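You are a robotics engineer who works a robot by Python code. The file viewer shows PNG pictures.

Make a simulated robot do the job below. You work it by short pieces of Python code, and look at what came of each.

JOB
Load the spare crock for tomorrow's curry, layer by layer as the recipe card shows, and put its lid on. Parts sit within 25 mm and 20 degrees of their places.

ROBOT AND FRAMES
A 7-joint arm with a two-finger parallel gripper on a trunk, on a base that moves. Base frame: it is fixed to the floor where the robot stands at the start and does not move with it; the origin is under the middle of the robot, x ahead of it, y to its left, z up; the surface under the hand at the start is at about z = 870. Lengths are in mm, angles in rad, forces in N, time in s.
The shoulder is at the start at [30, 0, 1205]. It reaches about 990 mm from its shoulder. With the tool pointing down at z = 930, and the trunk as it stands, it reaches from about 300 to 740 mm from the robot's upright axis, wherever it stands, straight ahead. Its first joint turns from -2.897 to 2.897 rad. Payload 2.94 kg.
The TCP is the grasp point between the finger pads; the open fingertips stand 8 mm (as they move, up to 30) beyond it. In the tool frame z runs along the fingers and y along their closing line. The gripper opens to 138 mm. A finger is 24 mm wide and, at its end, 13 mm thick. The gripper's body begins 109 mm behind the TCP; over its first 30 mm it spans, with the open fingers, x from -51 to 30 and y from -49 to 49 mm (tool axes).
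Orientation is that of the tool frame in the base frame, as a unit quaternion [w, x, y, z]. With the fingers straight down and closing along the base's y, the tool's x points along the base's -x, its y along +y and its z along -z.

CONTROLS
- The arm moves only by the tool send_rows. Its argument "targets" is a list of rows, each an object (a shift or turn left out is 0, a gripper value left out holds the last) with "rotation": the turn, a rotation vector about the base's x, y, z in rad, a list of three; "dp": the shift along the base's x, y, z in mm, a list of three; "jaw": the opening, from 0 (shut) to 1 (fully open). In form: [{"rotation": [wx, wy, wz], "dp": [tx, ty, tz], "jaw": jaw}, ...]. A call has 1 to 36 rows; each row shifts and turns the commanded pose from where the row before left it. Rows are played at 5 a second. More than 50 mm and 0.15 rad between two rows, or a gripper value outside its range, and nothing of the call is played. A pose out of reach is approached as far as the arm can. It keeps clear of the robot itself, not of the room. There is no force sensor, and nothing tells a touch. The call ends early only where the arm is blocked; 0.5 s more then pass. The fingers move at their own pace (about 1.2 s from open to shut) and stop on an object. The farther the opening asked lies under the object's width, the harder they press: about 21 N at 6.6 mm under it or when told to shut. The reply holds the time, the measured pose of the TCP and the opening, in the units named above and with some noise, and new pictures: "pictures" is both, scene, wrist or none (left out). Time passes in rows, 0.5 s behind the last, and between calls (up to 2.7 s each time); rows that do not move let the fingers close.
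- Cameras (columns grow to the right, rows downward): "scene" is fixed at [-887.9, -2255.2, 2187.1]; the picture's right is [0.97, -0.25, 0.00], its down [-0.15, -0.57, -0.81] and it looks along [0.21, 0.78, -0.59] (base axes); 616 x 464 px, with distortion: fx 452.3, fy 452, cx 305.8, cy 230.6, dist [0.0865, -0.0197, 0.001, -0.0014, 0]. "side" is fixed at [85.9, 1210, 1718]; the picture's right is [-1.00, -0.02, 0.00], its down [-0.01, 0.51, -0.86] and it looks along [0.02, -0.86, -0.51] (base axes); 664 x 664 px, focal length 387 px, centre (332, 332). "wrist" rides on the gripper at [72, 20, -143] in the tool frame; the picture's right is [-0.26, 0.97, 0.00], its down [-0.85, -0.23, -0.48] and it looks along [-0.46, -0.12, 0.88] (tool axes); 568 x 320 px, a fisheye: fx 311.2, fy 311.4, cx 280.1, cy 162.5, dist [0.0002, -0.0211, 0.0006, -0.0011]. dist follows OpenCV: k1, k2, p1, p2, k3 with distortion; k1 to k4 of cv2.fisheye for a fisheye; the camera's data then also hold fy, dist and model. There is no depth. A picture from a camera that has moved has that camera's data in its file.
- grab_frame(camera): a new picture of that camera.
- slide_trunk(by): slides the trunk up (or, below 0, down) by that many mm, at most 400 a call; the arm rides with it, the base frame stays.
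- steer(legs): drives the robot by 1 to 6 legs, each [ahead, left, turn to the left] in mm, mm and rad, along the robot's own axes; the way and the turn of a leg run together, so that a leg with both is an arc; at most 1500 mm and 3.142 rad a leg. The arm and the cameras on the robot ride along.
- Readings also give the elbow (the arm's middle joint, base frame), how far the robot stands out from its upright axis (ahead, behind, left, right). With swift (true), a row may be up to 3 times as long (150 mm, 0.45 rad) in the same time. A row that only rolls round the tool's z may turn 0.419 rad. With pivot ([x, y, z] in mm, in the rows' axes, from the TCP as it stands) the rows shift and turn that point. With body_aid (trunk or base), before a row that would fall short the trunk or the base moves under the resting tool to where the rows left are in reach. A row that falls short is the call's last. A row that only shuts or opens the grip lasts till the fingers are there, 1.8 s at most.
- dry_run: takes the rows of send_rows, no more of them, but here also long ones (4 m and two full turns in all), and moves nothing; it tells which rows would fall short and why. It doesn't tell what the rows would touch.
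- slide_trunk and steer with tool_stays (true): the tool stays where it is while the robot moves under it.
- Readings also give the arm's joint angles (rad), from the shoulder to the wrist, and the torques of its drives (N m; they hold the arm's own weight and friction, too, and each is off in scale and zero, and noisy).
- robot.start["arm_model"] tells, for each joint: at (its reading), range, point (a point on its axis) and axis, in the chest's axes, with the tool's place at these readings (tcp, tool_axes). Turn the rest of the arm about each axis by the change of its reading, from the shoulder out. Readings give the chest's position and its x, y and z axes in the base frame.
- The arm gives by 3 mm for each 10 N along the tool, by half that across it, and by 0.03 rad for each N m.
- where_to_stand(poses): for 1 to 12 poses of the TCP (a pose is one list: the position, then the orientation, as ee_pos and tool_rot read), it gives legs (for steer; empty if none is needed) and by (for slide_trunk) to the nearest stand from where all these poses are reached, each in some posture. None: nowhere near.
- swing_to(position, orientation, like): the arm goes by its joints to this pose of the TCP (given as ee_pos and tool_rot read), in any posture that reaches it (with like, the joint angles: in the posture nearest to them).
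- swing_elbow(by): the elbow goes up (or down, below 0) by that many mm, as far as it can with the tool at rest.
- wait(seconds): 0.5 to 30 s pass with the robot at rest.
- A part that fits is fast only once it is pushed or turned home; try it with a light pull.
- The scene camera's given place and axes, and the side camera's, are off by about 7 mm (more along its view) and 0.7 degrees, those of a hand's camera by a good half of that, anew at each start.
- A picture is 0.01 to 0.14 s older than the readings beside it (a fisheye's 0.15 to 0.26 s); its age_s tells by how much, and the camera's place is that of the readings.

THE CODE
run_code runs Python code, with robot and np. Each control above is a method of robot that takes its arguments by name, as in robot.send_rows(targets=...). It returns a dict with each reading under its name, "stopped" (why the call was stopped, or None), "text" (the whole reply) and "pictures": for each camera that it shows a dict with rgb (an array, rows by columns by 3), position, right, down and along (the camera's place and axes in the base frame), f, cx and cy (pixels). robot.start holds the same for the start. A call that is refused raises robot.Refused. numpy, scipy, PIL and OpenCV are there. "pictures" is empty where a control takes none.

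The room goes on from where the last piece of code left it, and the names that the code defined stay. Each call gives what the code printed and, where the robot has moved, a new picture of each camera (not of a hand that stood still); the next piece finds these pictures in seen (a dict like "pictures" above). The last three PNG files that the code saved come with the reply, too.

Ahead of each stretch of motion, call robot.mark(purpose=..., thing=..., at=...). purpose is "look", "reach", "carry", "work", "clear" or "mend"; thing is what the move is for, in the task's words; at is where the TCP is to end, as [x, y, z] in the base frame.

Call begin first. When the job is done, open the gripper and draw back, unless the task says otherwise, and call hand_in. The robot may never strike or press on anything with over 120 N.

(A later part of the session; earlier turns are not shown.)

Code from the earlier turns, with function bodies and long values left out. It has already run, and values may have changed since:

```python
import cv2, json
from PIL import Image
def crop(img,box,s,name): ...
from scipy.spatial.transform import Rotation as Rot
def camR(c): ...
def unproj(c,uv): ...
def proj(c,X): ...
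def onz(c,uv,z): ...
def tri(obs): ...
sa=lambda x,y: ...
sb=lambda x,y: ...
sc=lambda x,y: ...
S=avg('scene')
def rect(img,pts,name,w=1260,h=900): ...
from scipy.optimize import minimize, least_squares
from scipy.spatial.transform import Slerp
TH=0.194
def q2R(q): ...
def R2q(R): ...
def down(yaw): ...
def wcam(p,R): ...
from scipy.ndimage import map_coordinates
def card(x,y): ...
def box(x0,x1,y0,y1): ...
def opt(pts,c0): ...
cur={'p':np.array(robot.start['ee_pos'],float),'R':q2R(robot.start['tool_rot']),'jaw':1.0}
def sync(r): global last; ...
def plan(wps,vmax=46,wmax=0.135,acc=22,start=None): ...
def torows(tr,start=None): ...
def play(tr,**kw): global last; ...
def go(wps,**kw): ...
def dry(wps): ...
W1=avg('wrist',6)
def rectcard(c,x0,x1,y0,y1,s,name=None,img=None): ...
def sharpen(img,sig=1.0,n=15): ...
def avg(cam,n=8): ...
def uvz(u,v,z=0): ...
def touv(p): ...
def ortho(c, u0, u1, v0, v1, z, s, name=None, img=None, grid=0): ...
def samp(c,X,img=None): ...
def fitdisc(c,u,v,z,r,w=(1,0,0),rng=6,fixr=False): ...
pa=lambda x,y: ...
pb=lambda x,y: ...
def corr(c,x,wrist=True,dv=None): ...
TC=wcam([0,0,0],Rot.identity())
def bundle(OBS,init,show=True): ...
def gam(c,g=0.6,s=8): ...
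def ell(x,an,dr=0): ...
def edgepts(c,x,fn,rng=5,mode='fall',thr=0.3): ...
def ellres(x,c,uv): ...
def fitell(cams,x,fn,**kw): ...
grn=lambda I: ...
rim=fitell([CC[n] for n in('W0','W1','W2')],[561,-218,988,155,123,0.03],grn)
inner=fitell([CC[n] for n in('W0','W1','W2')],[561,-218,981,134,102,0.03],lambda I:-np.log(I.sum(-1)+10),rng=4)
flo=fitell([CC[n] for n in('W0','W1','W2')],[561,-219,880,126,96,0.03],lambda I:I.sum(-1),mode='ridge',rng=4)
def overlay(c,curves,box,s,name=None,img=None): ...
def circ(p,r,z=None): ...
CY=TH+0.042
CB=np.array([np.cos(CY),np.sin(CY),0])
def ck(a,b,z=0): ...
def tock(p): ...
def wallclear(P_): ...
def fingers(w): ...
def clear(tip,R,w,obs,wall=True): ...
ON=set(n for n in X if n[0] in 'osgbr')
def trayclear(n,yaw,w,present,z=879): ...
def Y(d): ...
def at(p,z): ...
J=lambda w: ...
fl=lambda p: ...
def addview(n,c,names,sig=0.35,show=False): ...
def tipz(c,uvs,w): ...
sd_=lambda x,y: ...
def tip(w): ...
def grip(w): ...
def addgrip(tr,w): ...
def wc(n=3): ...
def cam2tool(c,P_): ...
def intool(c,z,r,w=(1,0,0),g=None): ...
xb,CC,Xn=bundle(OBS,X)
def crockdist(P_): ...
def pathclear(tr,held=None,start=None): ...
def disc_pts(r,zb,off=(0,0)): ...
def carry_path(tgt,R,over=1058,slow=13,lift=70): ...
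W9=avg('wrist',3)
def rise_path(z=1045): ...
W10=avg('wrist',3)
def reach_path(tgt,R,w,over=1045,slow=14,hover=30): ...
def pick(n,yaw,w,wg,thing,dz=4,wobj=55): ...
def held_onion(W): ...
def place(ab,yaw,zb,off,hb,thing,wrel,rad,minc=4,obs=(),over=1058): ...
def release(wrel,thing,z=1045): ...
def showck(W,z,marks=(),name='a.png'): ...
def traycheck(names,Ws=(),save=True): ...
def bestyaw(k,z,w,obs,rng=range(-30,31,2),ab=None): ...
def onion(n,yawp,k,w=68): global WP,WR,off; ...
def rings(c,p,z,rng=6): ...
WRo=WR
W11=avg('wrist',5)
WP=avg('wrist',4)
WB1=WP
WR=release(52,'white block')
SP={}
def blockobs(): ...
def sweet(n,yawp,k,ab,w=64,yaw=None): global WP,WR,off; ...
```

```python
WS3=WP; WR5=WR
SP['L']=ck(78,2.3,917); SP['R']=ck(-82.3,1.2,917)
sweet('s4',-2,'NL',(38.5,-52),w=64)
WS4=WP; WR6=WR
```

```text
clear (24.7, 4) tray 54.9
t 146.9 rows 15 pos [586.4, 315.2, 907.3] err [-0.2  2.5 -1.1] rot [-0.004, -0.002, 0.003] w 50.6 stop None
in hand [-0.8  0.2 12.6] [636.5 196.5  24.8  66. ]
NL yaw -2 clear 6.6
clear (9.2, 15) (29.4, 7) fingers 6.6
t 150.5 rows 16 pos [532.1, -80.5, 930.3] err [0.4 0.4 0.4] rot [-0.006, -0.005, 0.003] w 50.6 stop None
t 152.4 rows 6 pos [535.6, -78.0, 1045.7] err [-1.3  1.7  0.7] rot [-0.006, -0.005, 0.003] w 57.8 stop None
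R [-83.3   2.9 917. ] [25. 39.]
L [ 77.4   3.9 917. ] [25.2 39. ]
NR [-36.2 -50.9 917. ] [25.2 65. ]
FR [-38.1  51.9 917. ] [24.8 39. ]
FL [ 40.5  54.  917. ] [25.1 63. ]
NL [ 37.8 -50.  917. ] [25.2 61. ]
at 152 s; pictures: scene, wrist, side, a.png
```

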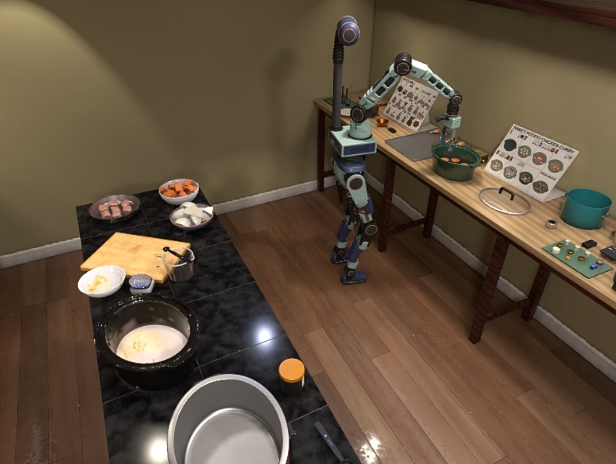

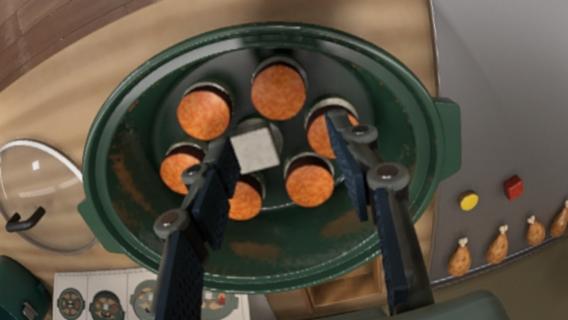

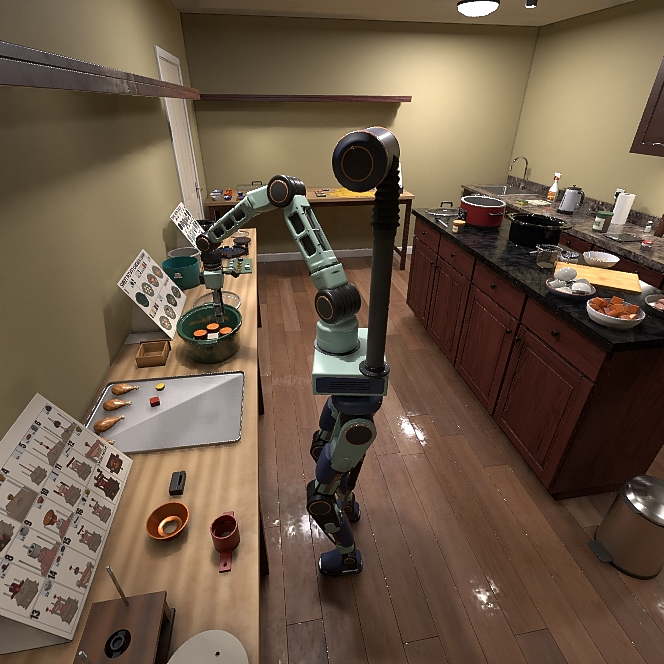

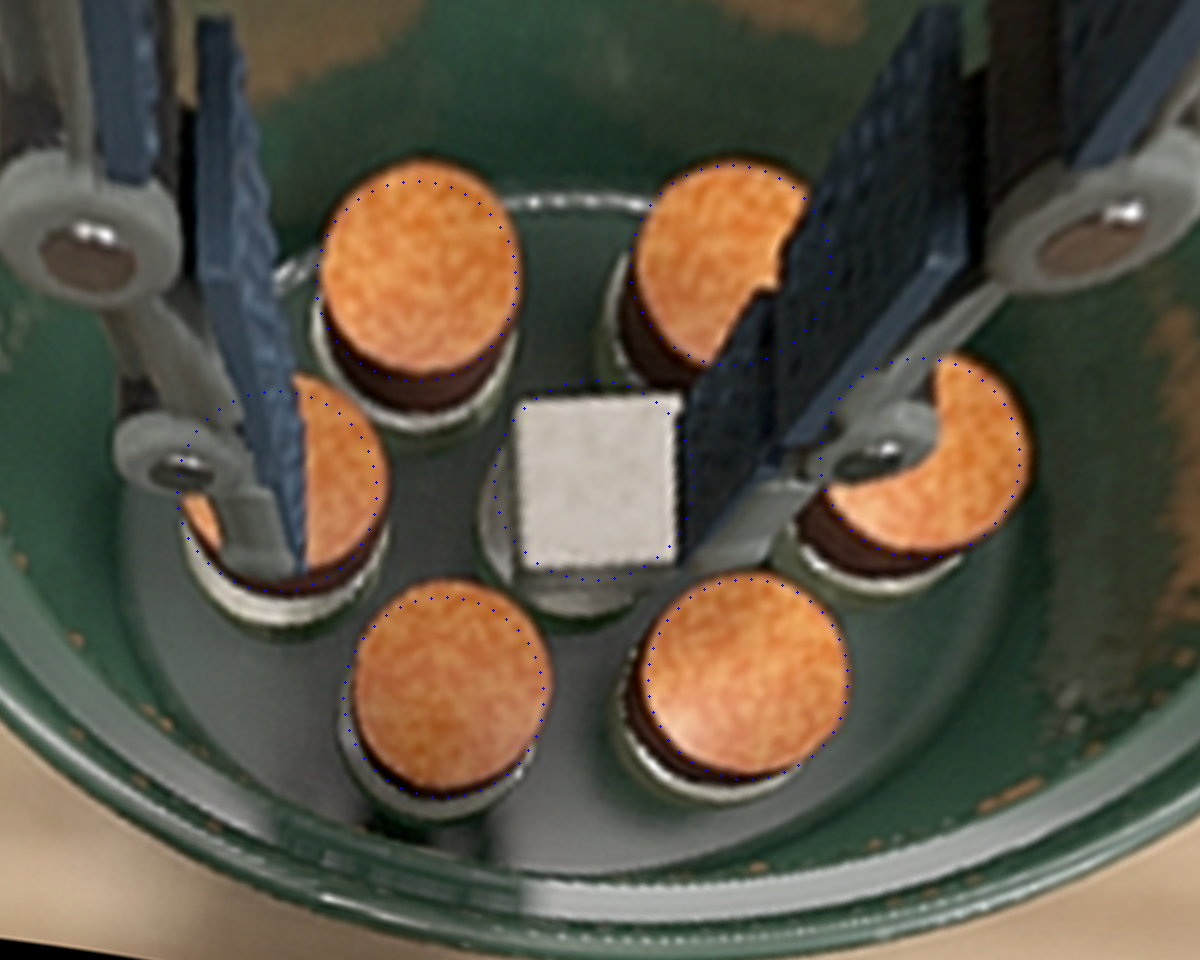

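```python
for k,v in dict(NR=(-36,-51.7),FR=(-38,50.3),FL=(40,52.7),NL=(38,-51),L=(78,2.5),R=(-82.5,1.5)).items(): SP[k]=ck(*v,917)
Dn=corr(avg('side',10),xb[6:12])
a=overlay(WB1['c'],[],(50,200,400,320),4,img=gam(WB1,0.7))
b=overlay(WS3['c'],[],(110,200,460,320),4,img=gam(WS3,0.8))
c_=overlay(WS4['c'],[],(50,200,400,320),4,img=gam(WS4,0.8))
Image.fromarray(np.vstack([a,b,c_])).save('a.png')
overlay(Dn,[],(85,375,150,445),18,'b.png',img=gam(Dn,0.8,0));
```

```text
at 152 s; pictures: a.png, b.png
```

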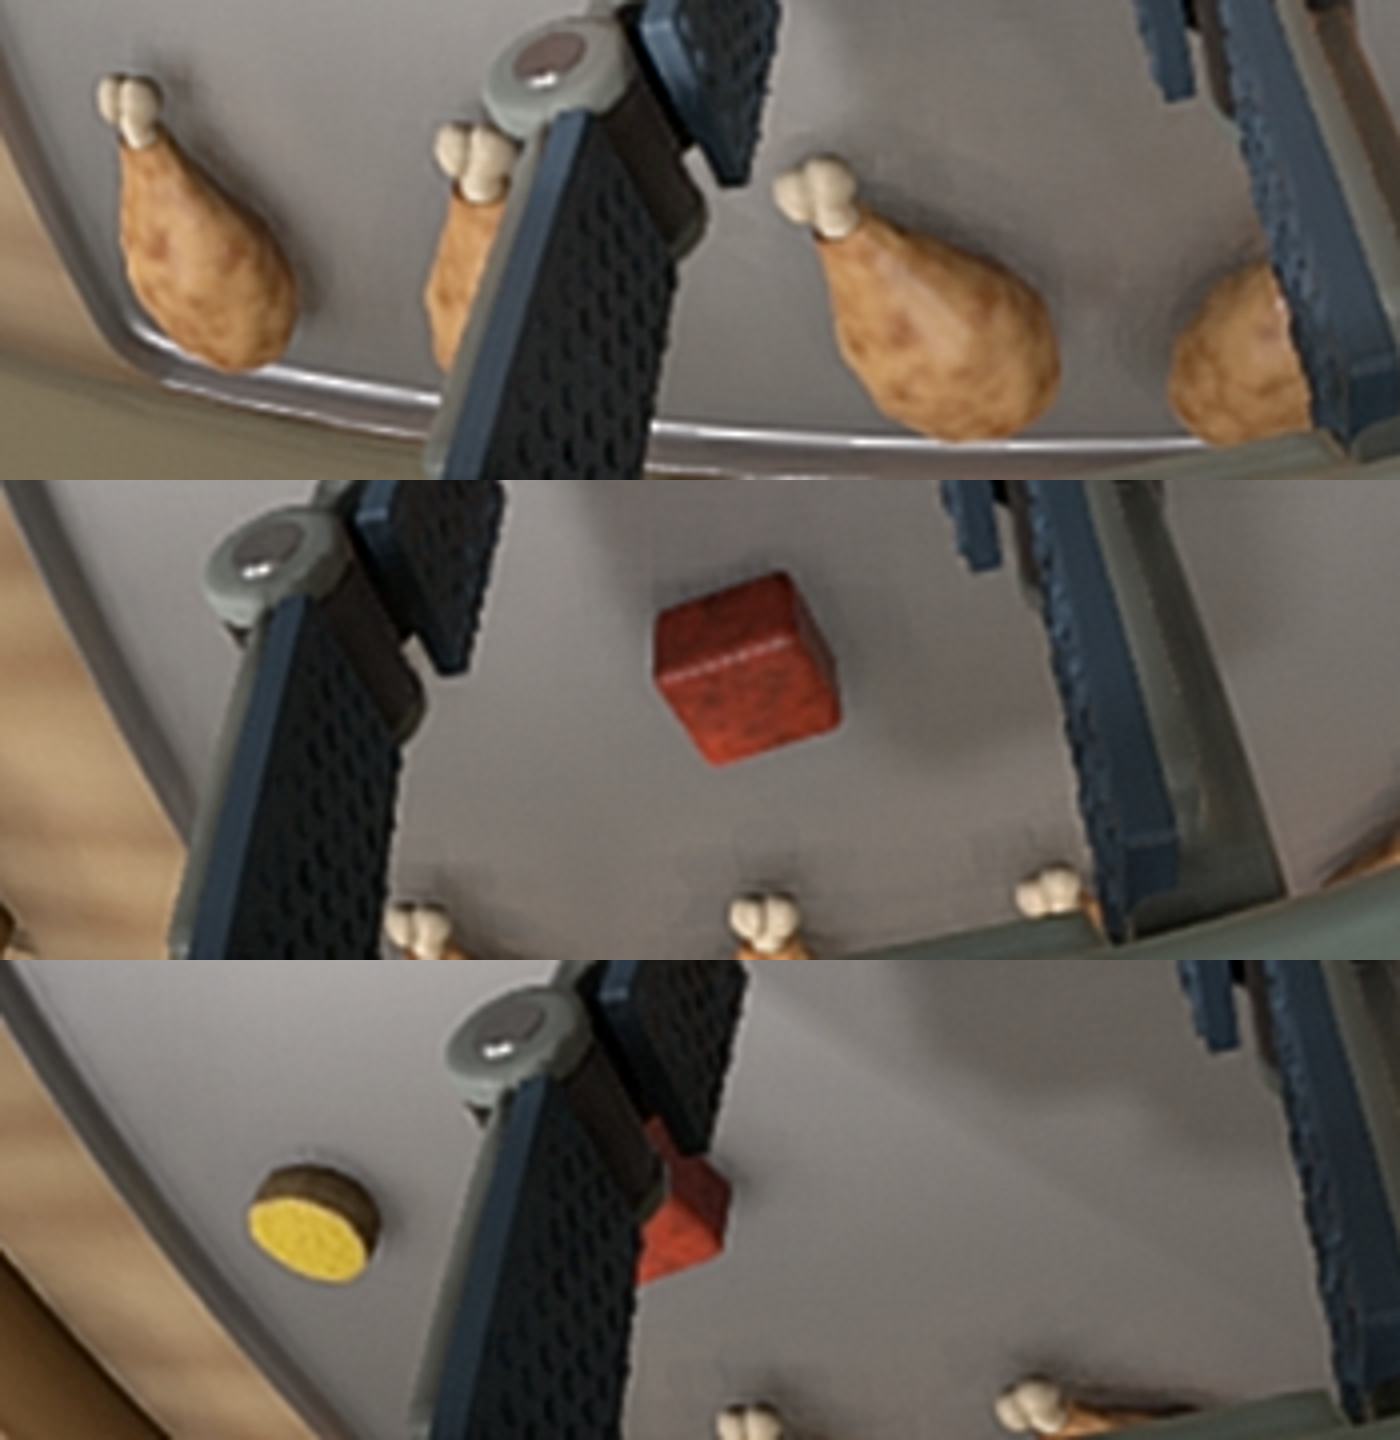

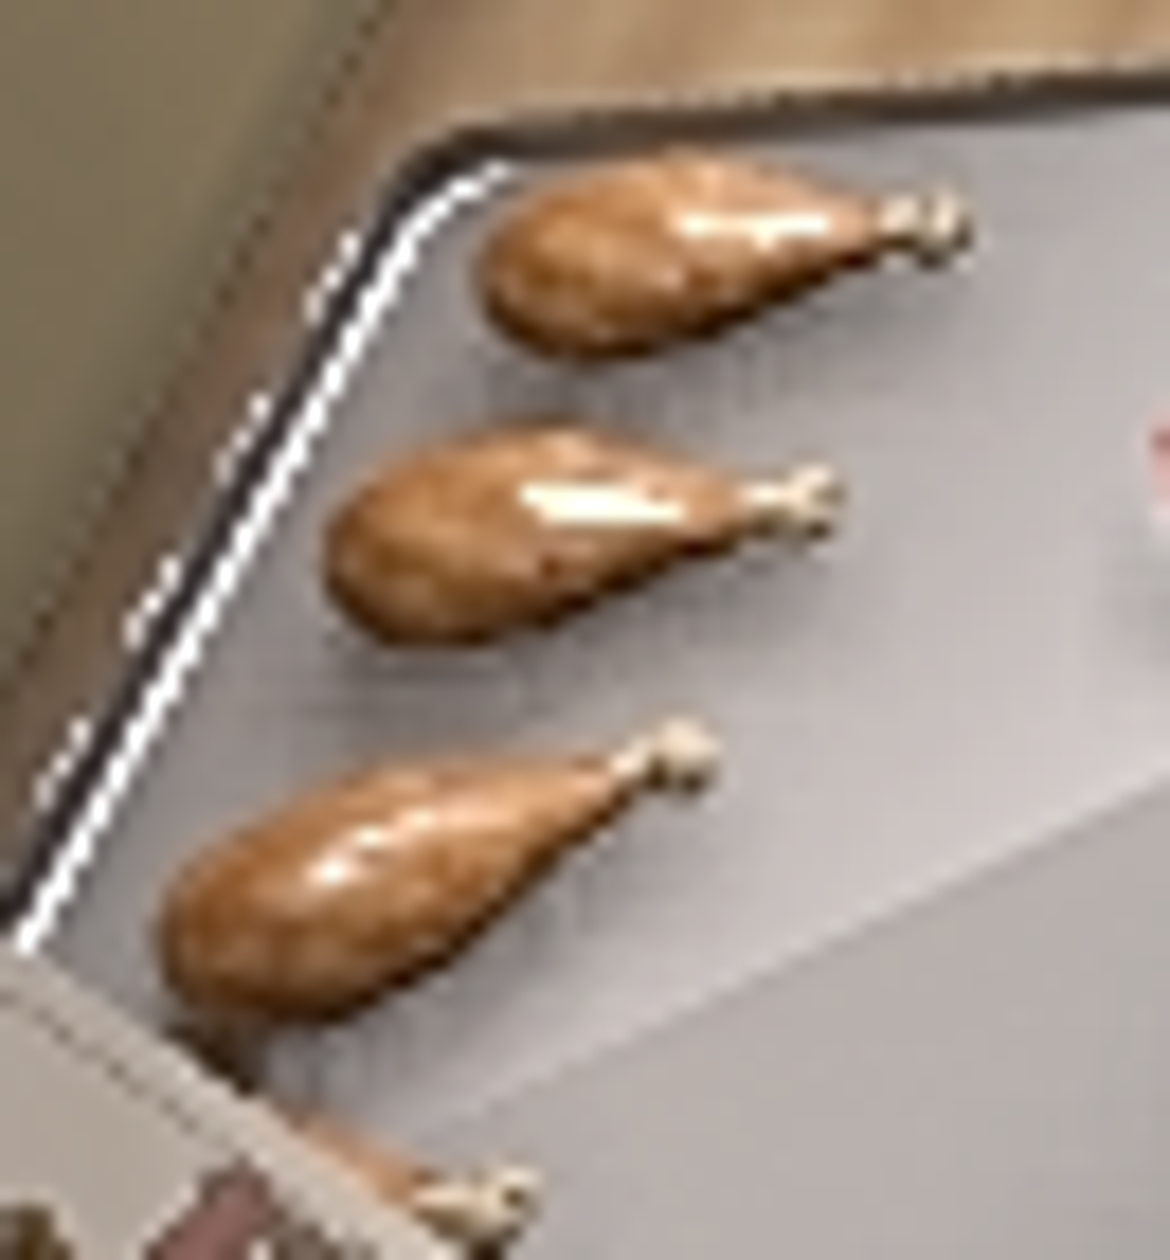

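```python
SK=np.array([-26,-24,-18,-10,0,10,20,30,42.])
def meat(pose,sh):
    # s along the axis toward the bone, 0 near the widest point
    u,v,yaw=pose; zc,k,pitch=sh[:3]; w=np.r_[3,sh[3:]]
    aa=np.linspace(0,2*np.pi,20,endpoint=False); S_=np.repeat(SK,20); y=np.outer(w,np.cos(aa)).ravel(); z=k*np.outer(w,np.sin(aa)).ravel()+pitch*S_
    return uvz(u-S_*np.cos(yaw)-y*np.sin(yaw),v-S_*np.sin(yaw)+y*np.cos(yaw),zc+z)
DP=np.array([[845,36,0.],[847,115,0.],[845,207,0.5],[848,277,-0.1]]); SH=np.r_[890,0.75,0,8,15,19,20.5,19.5,16,11.5,5.5]
VW={'W0':CC['W0'],'W1':CC['W1'],'W2':CC['W2'],'W3':CC['W3'],'WB1':WB1['c'],'D':Dn,'W11':W11['c'],'WR5':WR5['c']}
def contour(c,pose,sh):
    uv=proj(c,meat(pose,sh)); h=cv2.convexHull(uv.astype(np.float32))[:,0]; ctr=h.mean(0)
    I=c['rgb'].astype(float); F=(I[...,0]-I[...,2])/(I[...,0]+I[...,2]+20)
    sc_=np.linalg.norm(uvz(pose[0],pose[1],890)-c['position'])/c['f']; out=[]
    per=np.r_[h,h[:1]]; L=np.r_[0,np.cumsum(np.linalg.norm(np.diff(per,axis=0),axis=1))]
    for l in np.linspace(0,L[-1],40,endpoint=False):
        f=lambda l:np.array([np.interp(l%L[-1],L,per[:,0]),np.interp(l%L[-1],L,per[:,1])])
        p=f(l); tg=f(l+1)-f(l-1); n=np.array([tg[1],-tg[0]]); n/=np.linalg.norm(n); n*=np.sign(n@(p-ctr))
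        tt=np.linspace(-6,6,49)/sc_; tt=tt*max(1,2.5*sc_/6); q=p+tt[:,None]*n
        if q[:,0].min()<1 or q[:,1].min()<1 or q[:,0].max()>I.shape[1]-2 or q[:,1].max()>I.shape[0]-2: continue
        v=map_coordinates(F,[q[:,1],q[:,0]],order=1); g=map_coordinates(I[...,1],[q[:,1],q[:,0]],order=1)
        if v[:8].mean()<0.25 or not(-0.01<v[-8:].mean()<0.14) or g[-8:].mean()<55: continue
        th=(v[:8].mean()+v[-8:].mean())/2; k=np.argmax(v<th)
        if 0<k: out.append(q[k-1]+(q[k]-q[k-1])*(v[k-1]-th)/(v[k-1]-v[k]))
    return np.array(out),sc_
for it in range(3):
    CO=[(n,i)+contour(c,DP[i],SH) for n,c in VW.items() for i in range(4)]; CO=[o for o in CO if len(o[2])>5]
    vn=list(VW)
    def res(x):
        dp=x[:12].reshape(4,3); sh=x[12:23]; dv=x[23:].reshape(-1,2); r=[]
        for n,i,pts,s in CO:
            h=cv2.convexHull((proj(VW[n],meat(dp[i],sh))+dv[vn.index(n)]).astype(np.float32),returnPoints=False)[:,0]; H=(proj(VW[n],meat(dp[i],sh))+dv[vn.index(n)])[h]
            e=np.roll(H,-1,0)-H; nn=np.c_[e[:,1],-e[:,0]]; nn/=np.linalg.norm(nn,axis=1)[:,None]+1e-9; nn*=np.sign(((H-H.mean(0))*nn).sum(1))[:,None]
            r.append(((pts[:,None]-H[None])*nn[None]).sum(2).max(1)/0.5)
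        r.append(dv.ravel()/0.5); r.append((sh[3:]-np.r_[8,15,19,20.5,19.5,16,11.5,5.5])/3); r.append([sh[2]/0.05])
        return np.concatenate(r)
    f=least_squares(res,np.r_[DP.ravel(),SH,np.zeros(2*len(vn))],loss='soft_l1',x_scale='jac',max_nfev=25); DP=f.x[:12].reshape(4,3); SH=f.x[12:23]
print([(n,i,len(p)) for n,i,p,s in CO]); print(DP[:,:2],np.degrees(DP[:,2]),np.round(SH,2).tolist(),np.median(np.abs(f.fun)),f.x[23:])
a=overlay(WB1['c'],[(meat(p,SH),(0,0,255)) for p in DP],(50,200,400,320),4,img=gam(WB1,0.7))
b=overlay(CC['W1'],[(meat(p,SH),(0,0,255)) for p in DP],(345,130,520,250),8,img=gam(W1,0.7))
Image.fromarray(np.vstack([a,b])).save('a.png')
overlay(Dn,[(meat(p,SH),(0,0,255)) for p in DP],(85,375,150,445),14,'b.png',img=gam(Dn,0.8,0));
```

```text
[('W0', 0, 38), ('W0', 1, 38), ('W0', 2, 37), ('W0', 3, 14), ('W1', 0, 38), ('W1', 1, 37), ('W1', 3, 10), ('W2', 0, 29), ('W2', 3, 26), ('W3', 0, 33), ('W3', 1, 7), ('W3', 2, 8), ('WB1', 0, 28), ('WB1', 1, 11), ('WB1', 2, 25), ('WB1', 3, 8), ('D', 0, 24), ('D', 1, 33), ('D', 2, 34), ('W11', 0, 32), ('W11', 1, 18), ('W11', 2, 22), ('W11', 3, 26), ('WR5', 0, 35), ('WR5', 1, 30), ('WR5', 2, 13), ('WR5', 3, 10)]
[[848.7  35.5]
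 [851.5 114.5]
 [848.6 208.2]
 [853.6 277.6]] [ 1.3 -0.5 30.3 -8.1] [885.23, 0.79, 0.02, 9.94, 16.87, 20.19, 21.62, 20.52, 17.11, 11.5, 7.58] 0.37881844679762944 [ 0.1 -0.3  0.2 -0.5  0.4 -0.3  0.2  0.3 -0.4  0.2  1.1 -0.8 -1.1  0.3
  0.3  0. ]
at 152 s; pictures: a.png, b.png
```

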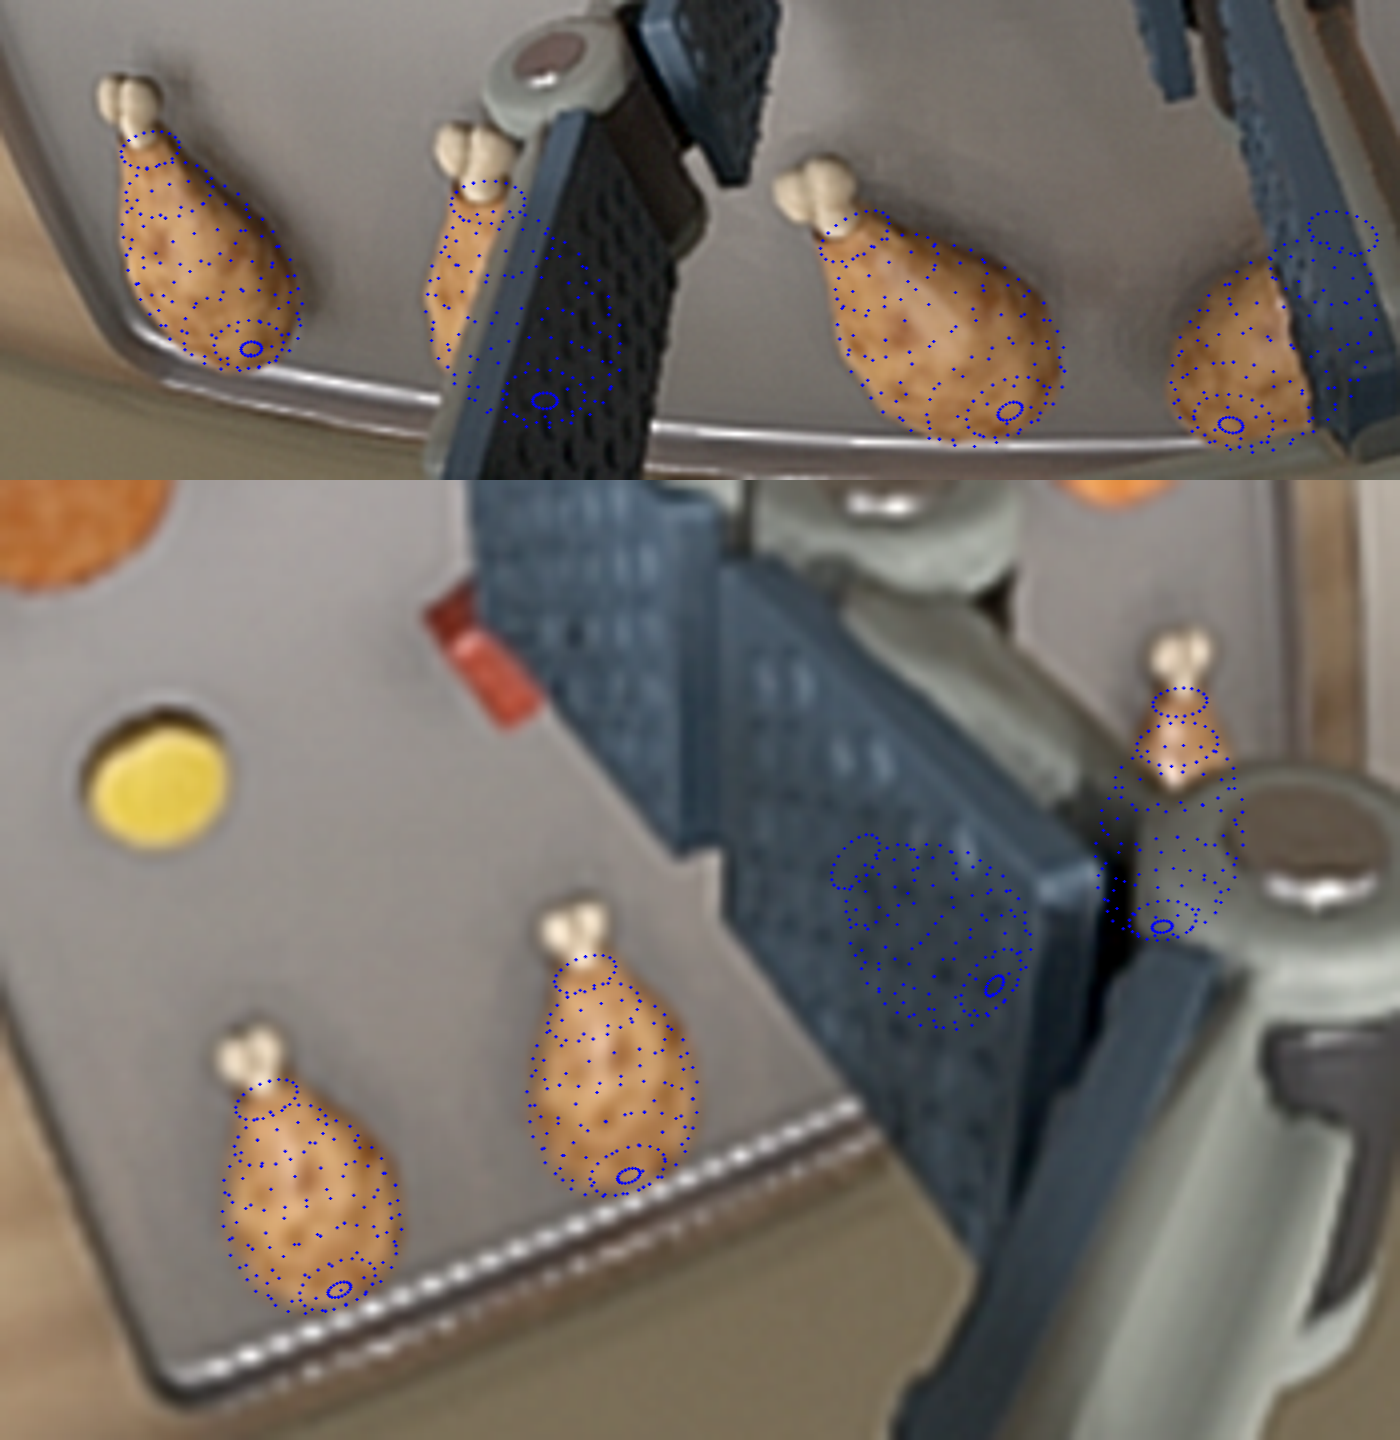

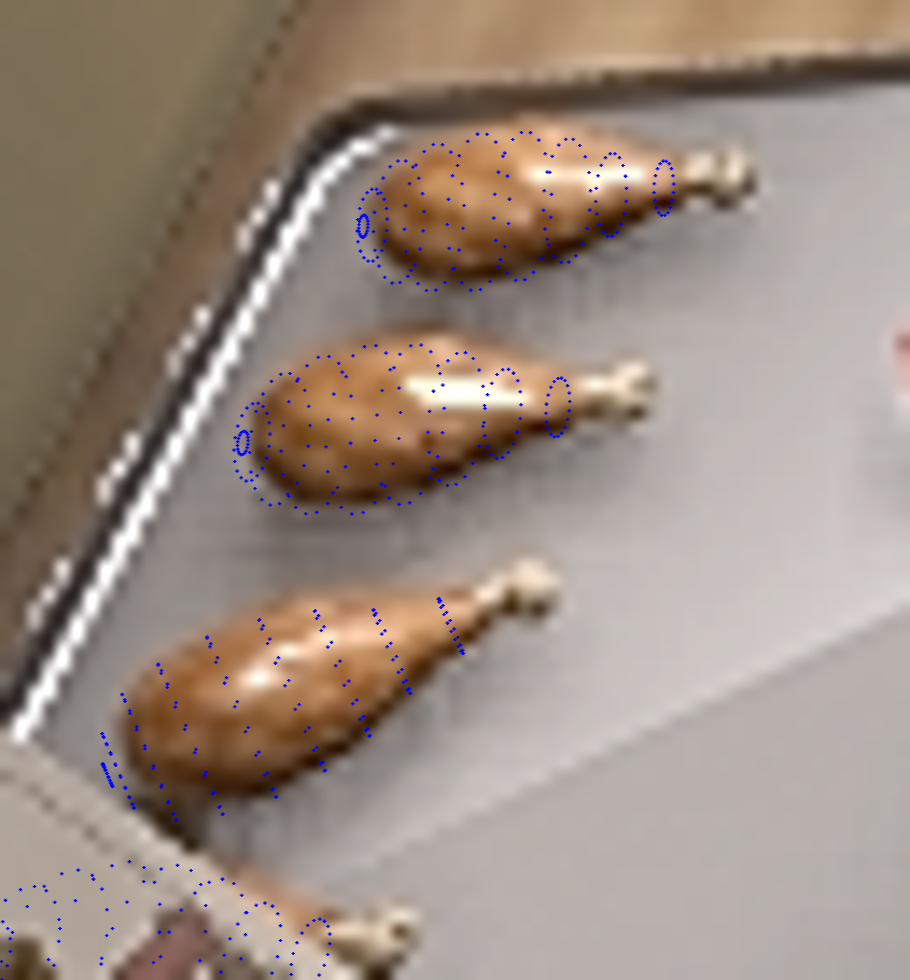

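```python
t=corr(TC,xb[:6])
def onx(uv,x): d=unproj(t,uv)[0]; return t['position']+d*(x-t['position'][0])/d[0]
for xx in(11,14):
    print('x',xx,'dist cap',onx(pb(525,265),xx),onx(pa(462,420),xx),'prox cap',onx(pb(945,630),xx),onx(pa(165,868),xx))
    print('  dist edge',onx(pb(657,295),xx-1),onx(pa(362,480),xx-1),'prox edge',onx(pb(1103,690),xx-1),onx(pa(68,930),xx-1),'tip back',onx(pb(275,98),10),onx(pa(650,165),10))
# refit the crock with views taken from above it
def useview(W): return W['c']
crv=[corr(W9,xb[:6]),CC['W1'],CC['W2'],CC['W0']]
inner2=fitell(crv,inner,lambda I:-np.log(I.sum(-1)+10),rng=4)
flo2=fitell(crv+[corr(W10,xb[:6])],flo,lambda I:I.sum(-1),mode='ridge',rng=4)
rim3=fitell(crv+[corr(W10,xb[:6]),WRo['c'],WR6['c']],rim,grn)
```

```text
x 11 dist cap [ 11.   84.6 -25.3] [ 11.  -83.1 -27.3] prox cap [ 11.   85.3 -66.4] [ 11.  -84.7 -67.9]
  dist edge [ 10.   90.8 -30.4] [ 10.  -91.  -30.5] prox edge [ 10.   90.9 -72.6] [ 10.  -91.9 -71.3] tip back [10.  82.8  7.2] [ 10.  -83.2   6.3]
x 14 dist cap [ 14.   81.5 -30.8] [ 14.  -78.3 -32.6] prox cap [ 14.   82.3 -70. ] [ 14.  -79.8 -71.4]
  dist edge [ 13.   87.5 -35.5] [ 13.  -86.  -35.6] prox edge [ 13.   87.6 -75.7] [ 13.  -86.8 -74.6] tip back [10.  82.8  7.2] [ 10.  -83.2   6.3]
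[559.406, -215.653, 979.602, 134.768, 105.797, 0.058] 455 0.34671875085228937
[560.494, -215.353, 882.241, 122.309, 94.391, 0.017] 505 0.885695973234705
[559.776, -216.044, 989.019, 155.934, 122.655, 0.044] 830 0.7566585605648218
at 152 s; pictures: none, as the robot has not moved
```

```python
CO_=np.array([2.0,-0.6,0])
def sde(q,a,b):
    f=np.maximum(np.hypot(q[:,0]/a,q[:,1]/b),1e-6); g=np.maximum(np.hypot(q[:,0]/a**2,q[:,1]/b**2)/f,1e-6); return (f-1)/g
def crockdist(P_):
    q=tock(P_)-CO_; tt=np.clip((q[:,2]-880)/100,0,1); a=124+10.6*tt; b=95.3+10*tt
    h=np.maximum(-sde(q,a,b),sde(q,176.,125.))
    return np.where(q[:,2]>989,np.hypot(np.maximum(h,0),q[:,2]-989),h)
def fingers(w):
    P_=[]
    for s in(-1,1):
        for x in np.linspace(-12,12,7):
            for y in(0,6,13):
                for z in (0,-12,-25): P_.append([x,s*(w/2+y),z])
        for x in(-11,11): P_+=[[x,s*(w/2+21),-29],[x,s*(w/2+23.5),-34],[x,s*(w/2+21),-40],[x,s*(w/2+23.5),-69],[x,s*(w/2+26),-75],[x,s*(w/2+20),-100]]
    return np.array(P_,float)
def drumpts():
    w=np.r_[3,9,15.5,19.3,20.7,19.5,16,11,6]; aa=np.linspace(0,2*np.pi,12,endpoint=False)
    P_=np.c_[np.repeat([-24,-22,-17,-10,0,10,20,30,42.],12),np.outer(w,np.cos(aa)).ravel(),0.68*np.outer(w,np.sin(aa)).ravel()]
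    return np.r_[P_,[[s,y,z] for s in(53,61) for y in(-7.5,7.5) for z in(-4,4)]]   # in the upright tool frame: +x toward the bone, z down
TILT=np.radians(10); BEY=8.5
def RT(yaw,lean=0): return Y(yaw)*Rot.from_rotvec([np.radians(lean),0,0])*Rot.from_rotvec([0,-TILT,0])
print(RT(0).apply([0,0,1]))
def drum_tcp(c,R,sg=0): return c-R.apply([sg,0,tip(41)-BEY])
for k,sa_,sb_ in(('FR',-1,1),('NR',-1,-1),('FL',1,1),('NL',1,-1)):
    for bb,rot,lean in((50,0,0),(48,6,0),(46,6,0),(46,9,0),(47,7,5),(45,8,0)):
        yaw=-90*sa_-rot*sa_*sb_*(-1)*(-1)*(-1)
        c=ck(tock(SP[k])[0]-3*sa_,sb_*bb-0.6,930.5)
        ln=max((-lean,lean),key=lambda l:RT(yaw,l).apply([0,0,1])@CB*sb_)
        R=RT(yaw,ln); p=drum_tcp(c,R)
        f=crockdist(p+R.apply(fingers(48)+[0,0,tip(48)])); d=crockdist(c+Y(yaw).apply(drumpts()))
        print(k,bb,rot,ln,'yaw',yaw,'bone',tock(c+Y(yaw).apply([61,0,0]))[:2],'finger',round(f.min(),1),'drum',round(d.min(),1))
```

```text
[ 0.2  0.  -1. ]
FR 50 0 0 yaw 90 bone [-96.   49.4] finger -3.1 drum 5.4
FR 48 6 0 yaw 84 bone [-95.7  41. ] finger -1.0 drum 10.9
FR 46 6 0 yaw 84 bone [-95.7  39. ] finger 0.8 drum 12.2
FR 46 9 0 yaw 81 bone [-95.2  35.9] finger 1.0 drum 14.3
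FR 47 7 5 yaw 83 bone [-95.5  39. ] finger 2.6 drum 12.2
FR 45 8 0 yaw 82 bone [-95.4  35.9] finger 1.9 drum 14.2
NR 50 0 0 yaw 90 bone [-94.  -50.6] finger -2.4 drum 6.8
NR 48 6 0 yaw 96 bone [-93.7 -42.2] finger -0.3 drum 12.4
NR 46 6 0 yaw 96 bone [-93.7 -40.2] finger 1.5 drum 13.7
NR 46 9 0 yaw 99 bone [-93.2 -37.1] finger 1.8 drum 15.8
NR 47 7 -5 yaw 97 bone [-93.5 -40.2] finger 3.3 drum 13.8
NR 45 8 0 yaw 98 bone [-93.4 -37.1] finger 2.6 drum 15.8
FL 50 0 0 yaw -90 bone [98.  49.4] finger -2.4 drum 6.8
FL 48 6 0 yaw -84 bone [97.7 41. ] finger -0.3 drum 12.4
FL 46 6 0 yaw -84 bone [97.7 39. ] finger 1.5 drum 13.7
FL 46 9 0 yaw -81 bone [97.2 35.9] finger 1.8 drum 15.8
FL 47 7 -5 yaw -83 bone [97.5 39. ] finger 3.3 drum 13.8
FL 45 8 0 yaw -82 bone [97.4 35.9] finger 2.6 drum 15.8
NL 50 0 0 yaw -90 bone [ 96.  -50.6] finger -1.9 drum 8.2
NL 48 6 0 yaw -96 bone [ 95.7 -42.2] finger 0.3 drum 13.9
NL 46 6 0 yaw -96 bone [ 95.7 -40.2] finger 2.2 drum 15.2
NL 46 9 0 yaw -99 bone [ 95.2 -37.1] finger 2.5 drum 17.4
NL 47 7 5 yaw -97 bone [ 95.5 -40.2] finger 3.9 drum 15.3
NL 45 8 0 yaw -98 bone [ 95.4 -37.1] finger 3.3 drum 17.3
at 152 s; pictures: none, as the robot has not moved
```

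```python
def RT(yaw,lean=0,tilt=10): return Y(yaw)*Rot.from_rotvec([np.radians(lean),0,0])*Rot.from_rotvec([0,-np.radians(tilt),0])
for k,sa_,sb_ in(('FR',-1,1),('NL',1,-1)):
    for bb,rot,lean,tl,w in((46,7,0,10,46.5),(46,7,5,10,46.5),(46,7,8,10,46.5),(46,7,8,6,46.5),(47,7,8,6,47),(46,7,12,10,47),(45,6,6,10,47),(44,5,4,10,47)):
        yaw=-90*sa_+rot*sa_*sb_
        c=ck(tock(SP[k])[0]-3*sa_,sb_*bb-0.6,930.5)
        ln=max((-lean,lean),key=lambda l:RT(yaw,l).apply([0,0,1])@CB*sb_)
        R=RT(yaw,ln,tl); p=drum_tcp(c,R); F=fingers(w)
        f=crockdist(p+R.apply(F+[0,0,tip(w)])); d=crockdist(c+Y(yaw).apply(drumpts()))
        print(k,bb,rot,ln,tl,w,'finger',round(f.min(),1),F[f.argmin()],'tips',round(f[F[:,2]>-26].min(),1),'drum',round(d.min(),1))
```

```text
FR 46 7 0 10 46.5 finger 1.6 [ 11.  -46.8 -34. ] tips 9.6 drum 12.9
FR 46 7 5 10 46.5 finger 4.2 [ 11.  -46.8 -34. ] tips 9.2 drum 12.9
FR 46 7 8 10 46.5 finger 5.9 [ 11.  -46.8 -34. ] tips 9.1 drum 12.9
FR 46 7 8 6 46.5 finger 6.5 [ 11.  -46.8 -34. ] tips 9.1 drum 12.9
FR 47 7 8 6 47 finger 5.4 [ 11. -47. -34.] tips 8.0 drum 12.2
FR 46 7 12 10 47 finger 8.1 [ 11. -47. -34.] tips 8.9 drum 12.9
FR 45 6 6 10 47 finger 5.4 [ 11. -47. -34.] tips 9.9 drum 12.8
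FR 44 5 4 10 47 finger 5.2 [ 11. -47. -34.] tips 10.9 drum 12.8
NL 46 7 0 10 46.5 finger 3.0 [ 11.  -46.8 -34. ] tips 11.0 drum 15.9
NL 46 7 5 10 46.5 finger 5.6 [ 11.  -46.8 -34. ] tips 10.5 drum 15.9
NL 46 7 8 10 46.5 finger 7.3 [ 11.  -46.8 -34. ] tips 10.4 drum 15.9
NL 46 7 8 6 46.5 finger 7.9 [ 11.  -46.8 -34. ] tips 10.5 drum 15.9
NL 47 7 8 6 47 finger 6.7 [ 11. -47. -34.] tips 9.3 drum 15.3
NL 46 7 12 10 47 finger 9.5 [ 11. -47. -34.] tips 10.2 drum 15.9
NL 45 6 6 10 47 finger 6.8 [ 11. -47. -34.] tips 11.2 drum 15.9
NL 44 5 4 10 47 finger 6.6 [ 11. -47. -34.] tips 12.2 drum 15.9
at 152 s; pictures: none, as the robot has not moved
```

```python
print(touv(tri([(Dn,(38,393)),(S,sa(347,108))])[0]),touv(tri([(Dn,(133,461)),(S,sa(232,308))])[0]),touv(onz(Dn,[(133,461)],873)))
ims=[ortho(c,700,920,230,400,881,3.4,grid=10,img=gam(c,0.8)) for c in (WB1['c'],W11['c'])]
ims2=[ortho(c,700,920,-60,110,881,3.4,grid=10,img=gam(c,0.8)) for c in (WB1['c'],W11['c'])]
Image.fromarray(np.vstack([np.hstack(ims),np.hstack(ims2)])).save('a.png')
```

```text
[ 872.5  348.7 1119.4] [726.4 344.8 856.5] [[727.  353.5 873. ]]
at 152 s; pictures: a.png
```

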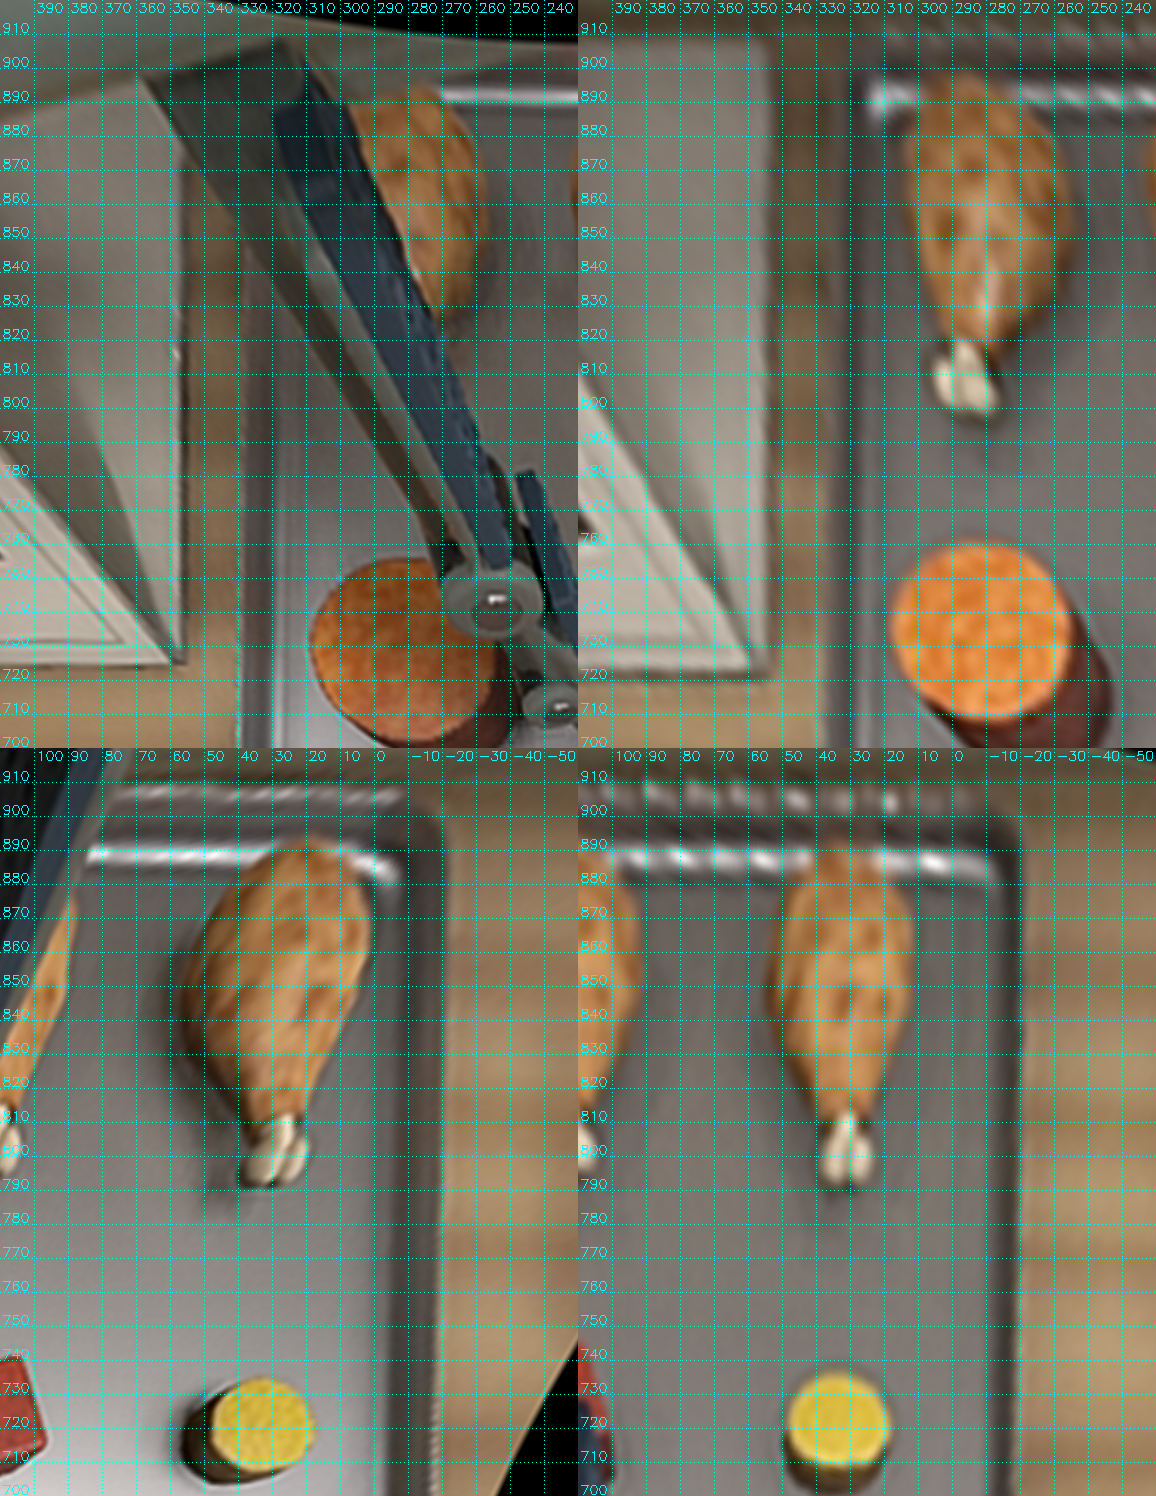

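```python
DR={'d1':(846,35.5,1.),'d2':(848.5,114.5,0.),'d3':(846,206.7,30.),'d4':(850.5,277.5,-8.)}; ZD=889.5
def drum_pick_pose(n,lean,tilt=10.5):
    u,v,y=DR[n]; yaw=y-np.degrees(CY-TH); R=RT(yaw,lean,tilt); c=uvz(u,v,ZD)
    low=max(R.apply(fingers(w)+[0,0,tip(w)])[:,2].min()*-1 for w in(41,53))
    zt=R.apply([0,0,1]); s=(878.0+low-ZD)/-zt[2]
    return c-zt*s,R,s,yaw
def drum_pick(n,lean,w=54,tilt=10.5):
    tgt,R,s,yaw=drum_pick_pose(n,lean,tilt); zt=R.apply([0,0,1])
    p=cur['p']; q=tock(p); e=tock(tgt); f=min((200-q[0])/(e[0]-q[0]),0.72); mid=at(p+(tgt-zt*85-p)*f,1047)
    Rm=Slerp([0,1],Rot.concatenate([cur['R'],R]))(min(f+0.1,0.9))
    tr=plan([dict(p=mid,R=Rm,jaw=J(w),r=50),dict(p=tgt-zt*85,R=R,r=45),dict(p=tgt-zt*30),dict(p=tgt,v=13)])
    print('tips past axis',tip(41)-s,'clear',pathclear(tr),len(tr)); d=robot.dry_run(targets=torows(tr))['text']; print(d); assert 'every row is in reach' in d and pathclear(tr)[0]>10
    robot.mark(purpose='reach',thing='drumstick',at=fl(tgt))
    r=play(addgrip(tr,33)); print(r['joint angles'],r['trunk travel left (down, up)'])
    W=avg('wrist',4); W['c']=corr(W,xb[:6]); W['yaw']=yaw; W['lean']=lean; W['tilt']=tilt
    u,v,y=DR[n]; c=uvz(u,v,ZD); pts=c+Y(yaw).apply(drumpts())
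    a=overlay(W['c'],[(pts,(0,0,255))],(170,0,400,230),4,img=gam(W,0.8))
    b=ortho(W['c'],u-75,u+40,v-45,v+45,ZD,8,grid=10,img=gam(W,0.8)); Image.fromarray(np.hstack([a,b[:920]])).save('a.png')
    return W
WP=drum_pick('d3',3)
```

```text
tips past axis 7.70227029514815 clear (27.7, 3) 16
every row is in reach
t 156.5 rows 17 pos [786.8, 363.9, 911.0] err [ 0.2 -0.3  0.2] rot [-0.001, -0.001, -0.004] w 43.6 stop None
[-0.086, 1.241, 0.496, 0.846, -0.525, 0.958, -0.232] [-426.0, 28.0]
at 157 s; pictures: scene, wrist, side, a.png
```

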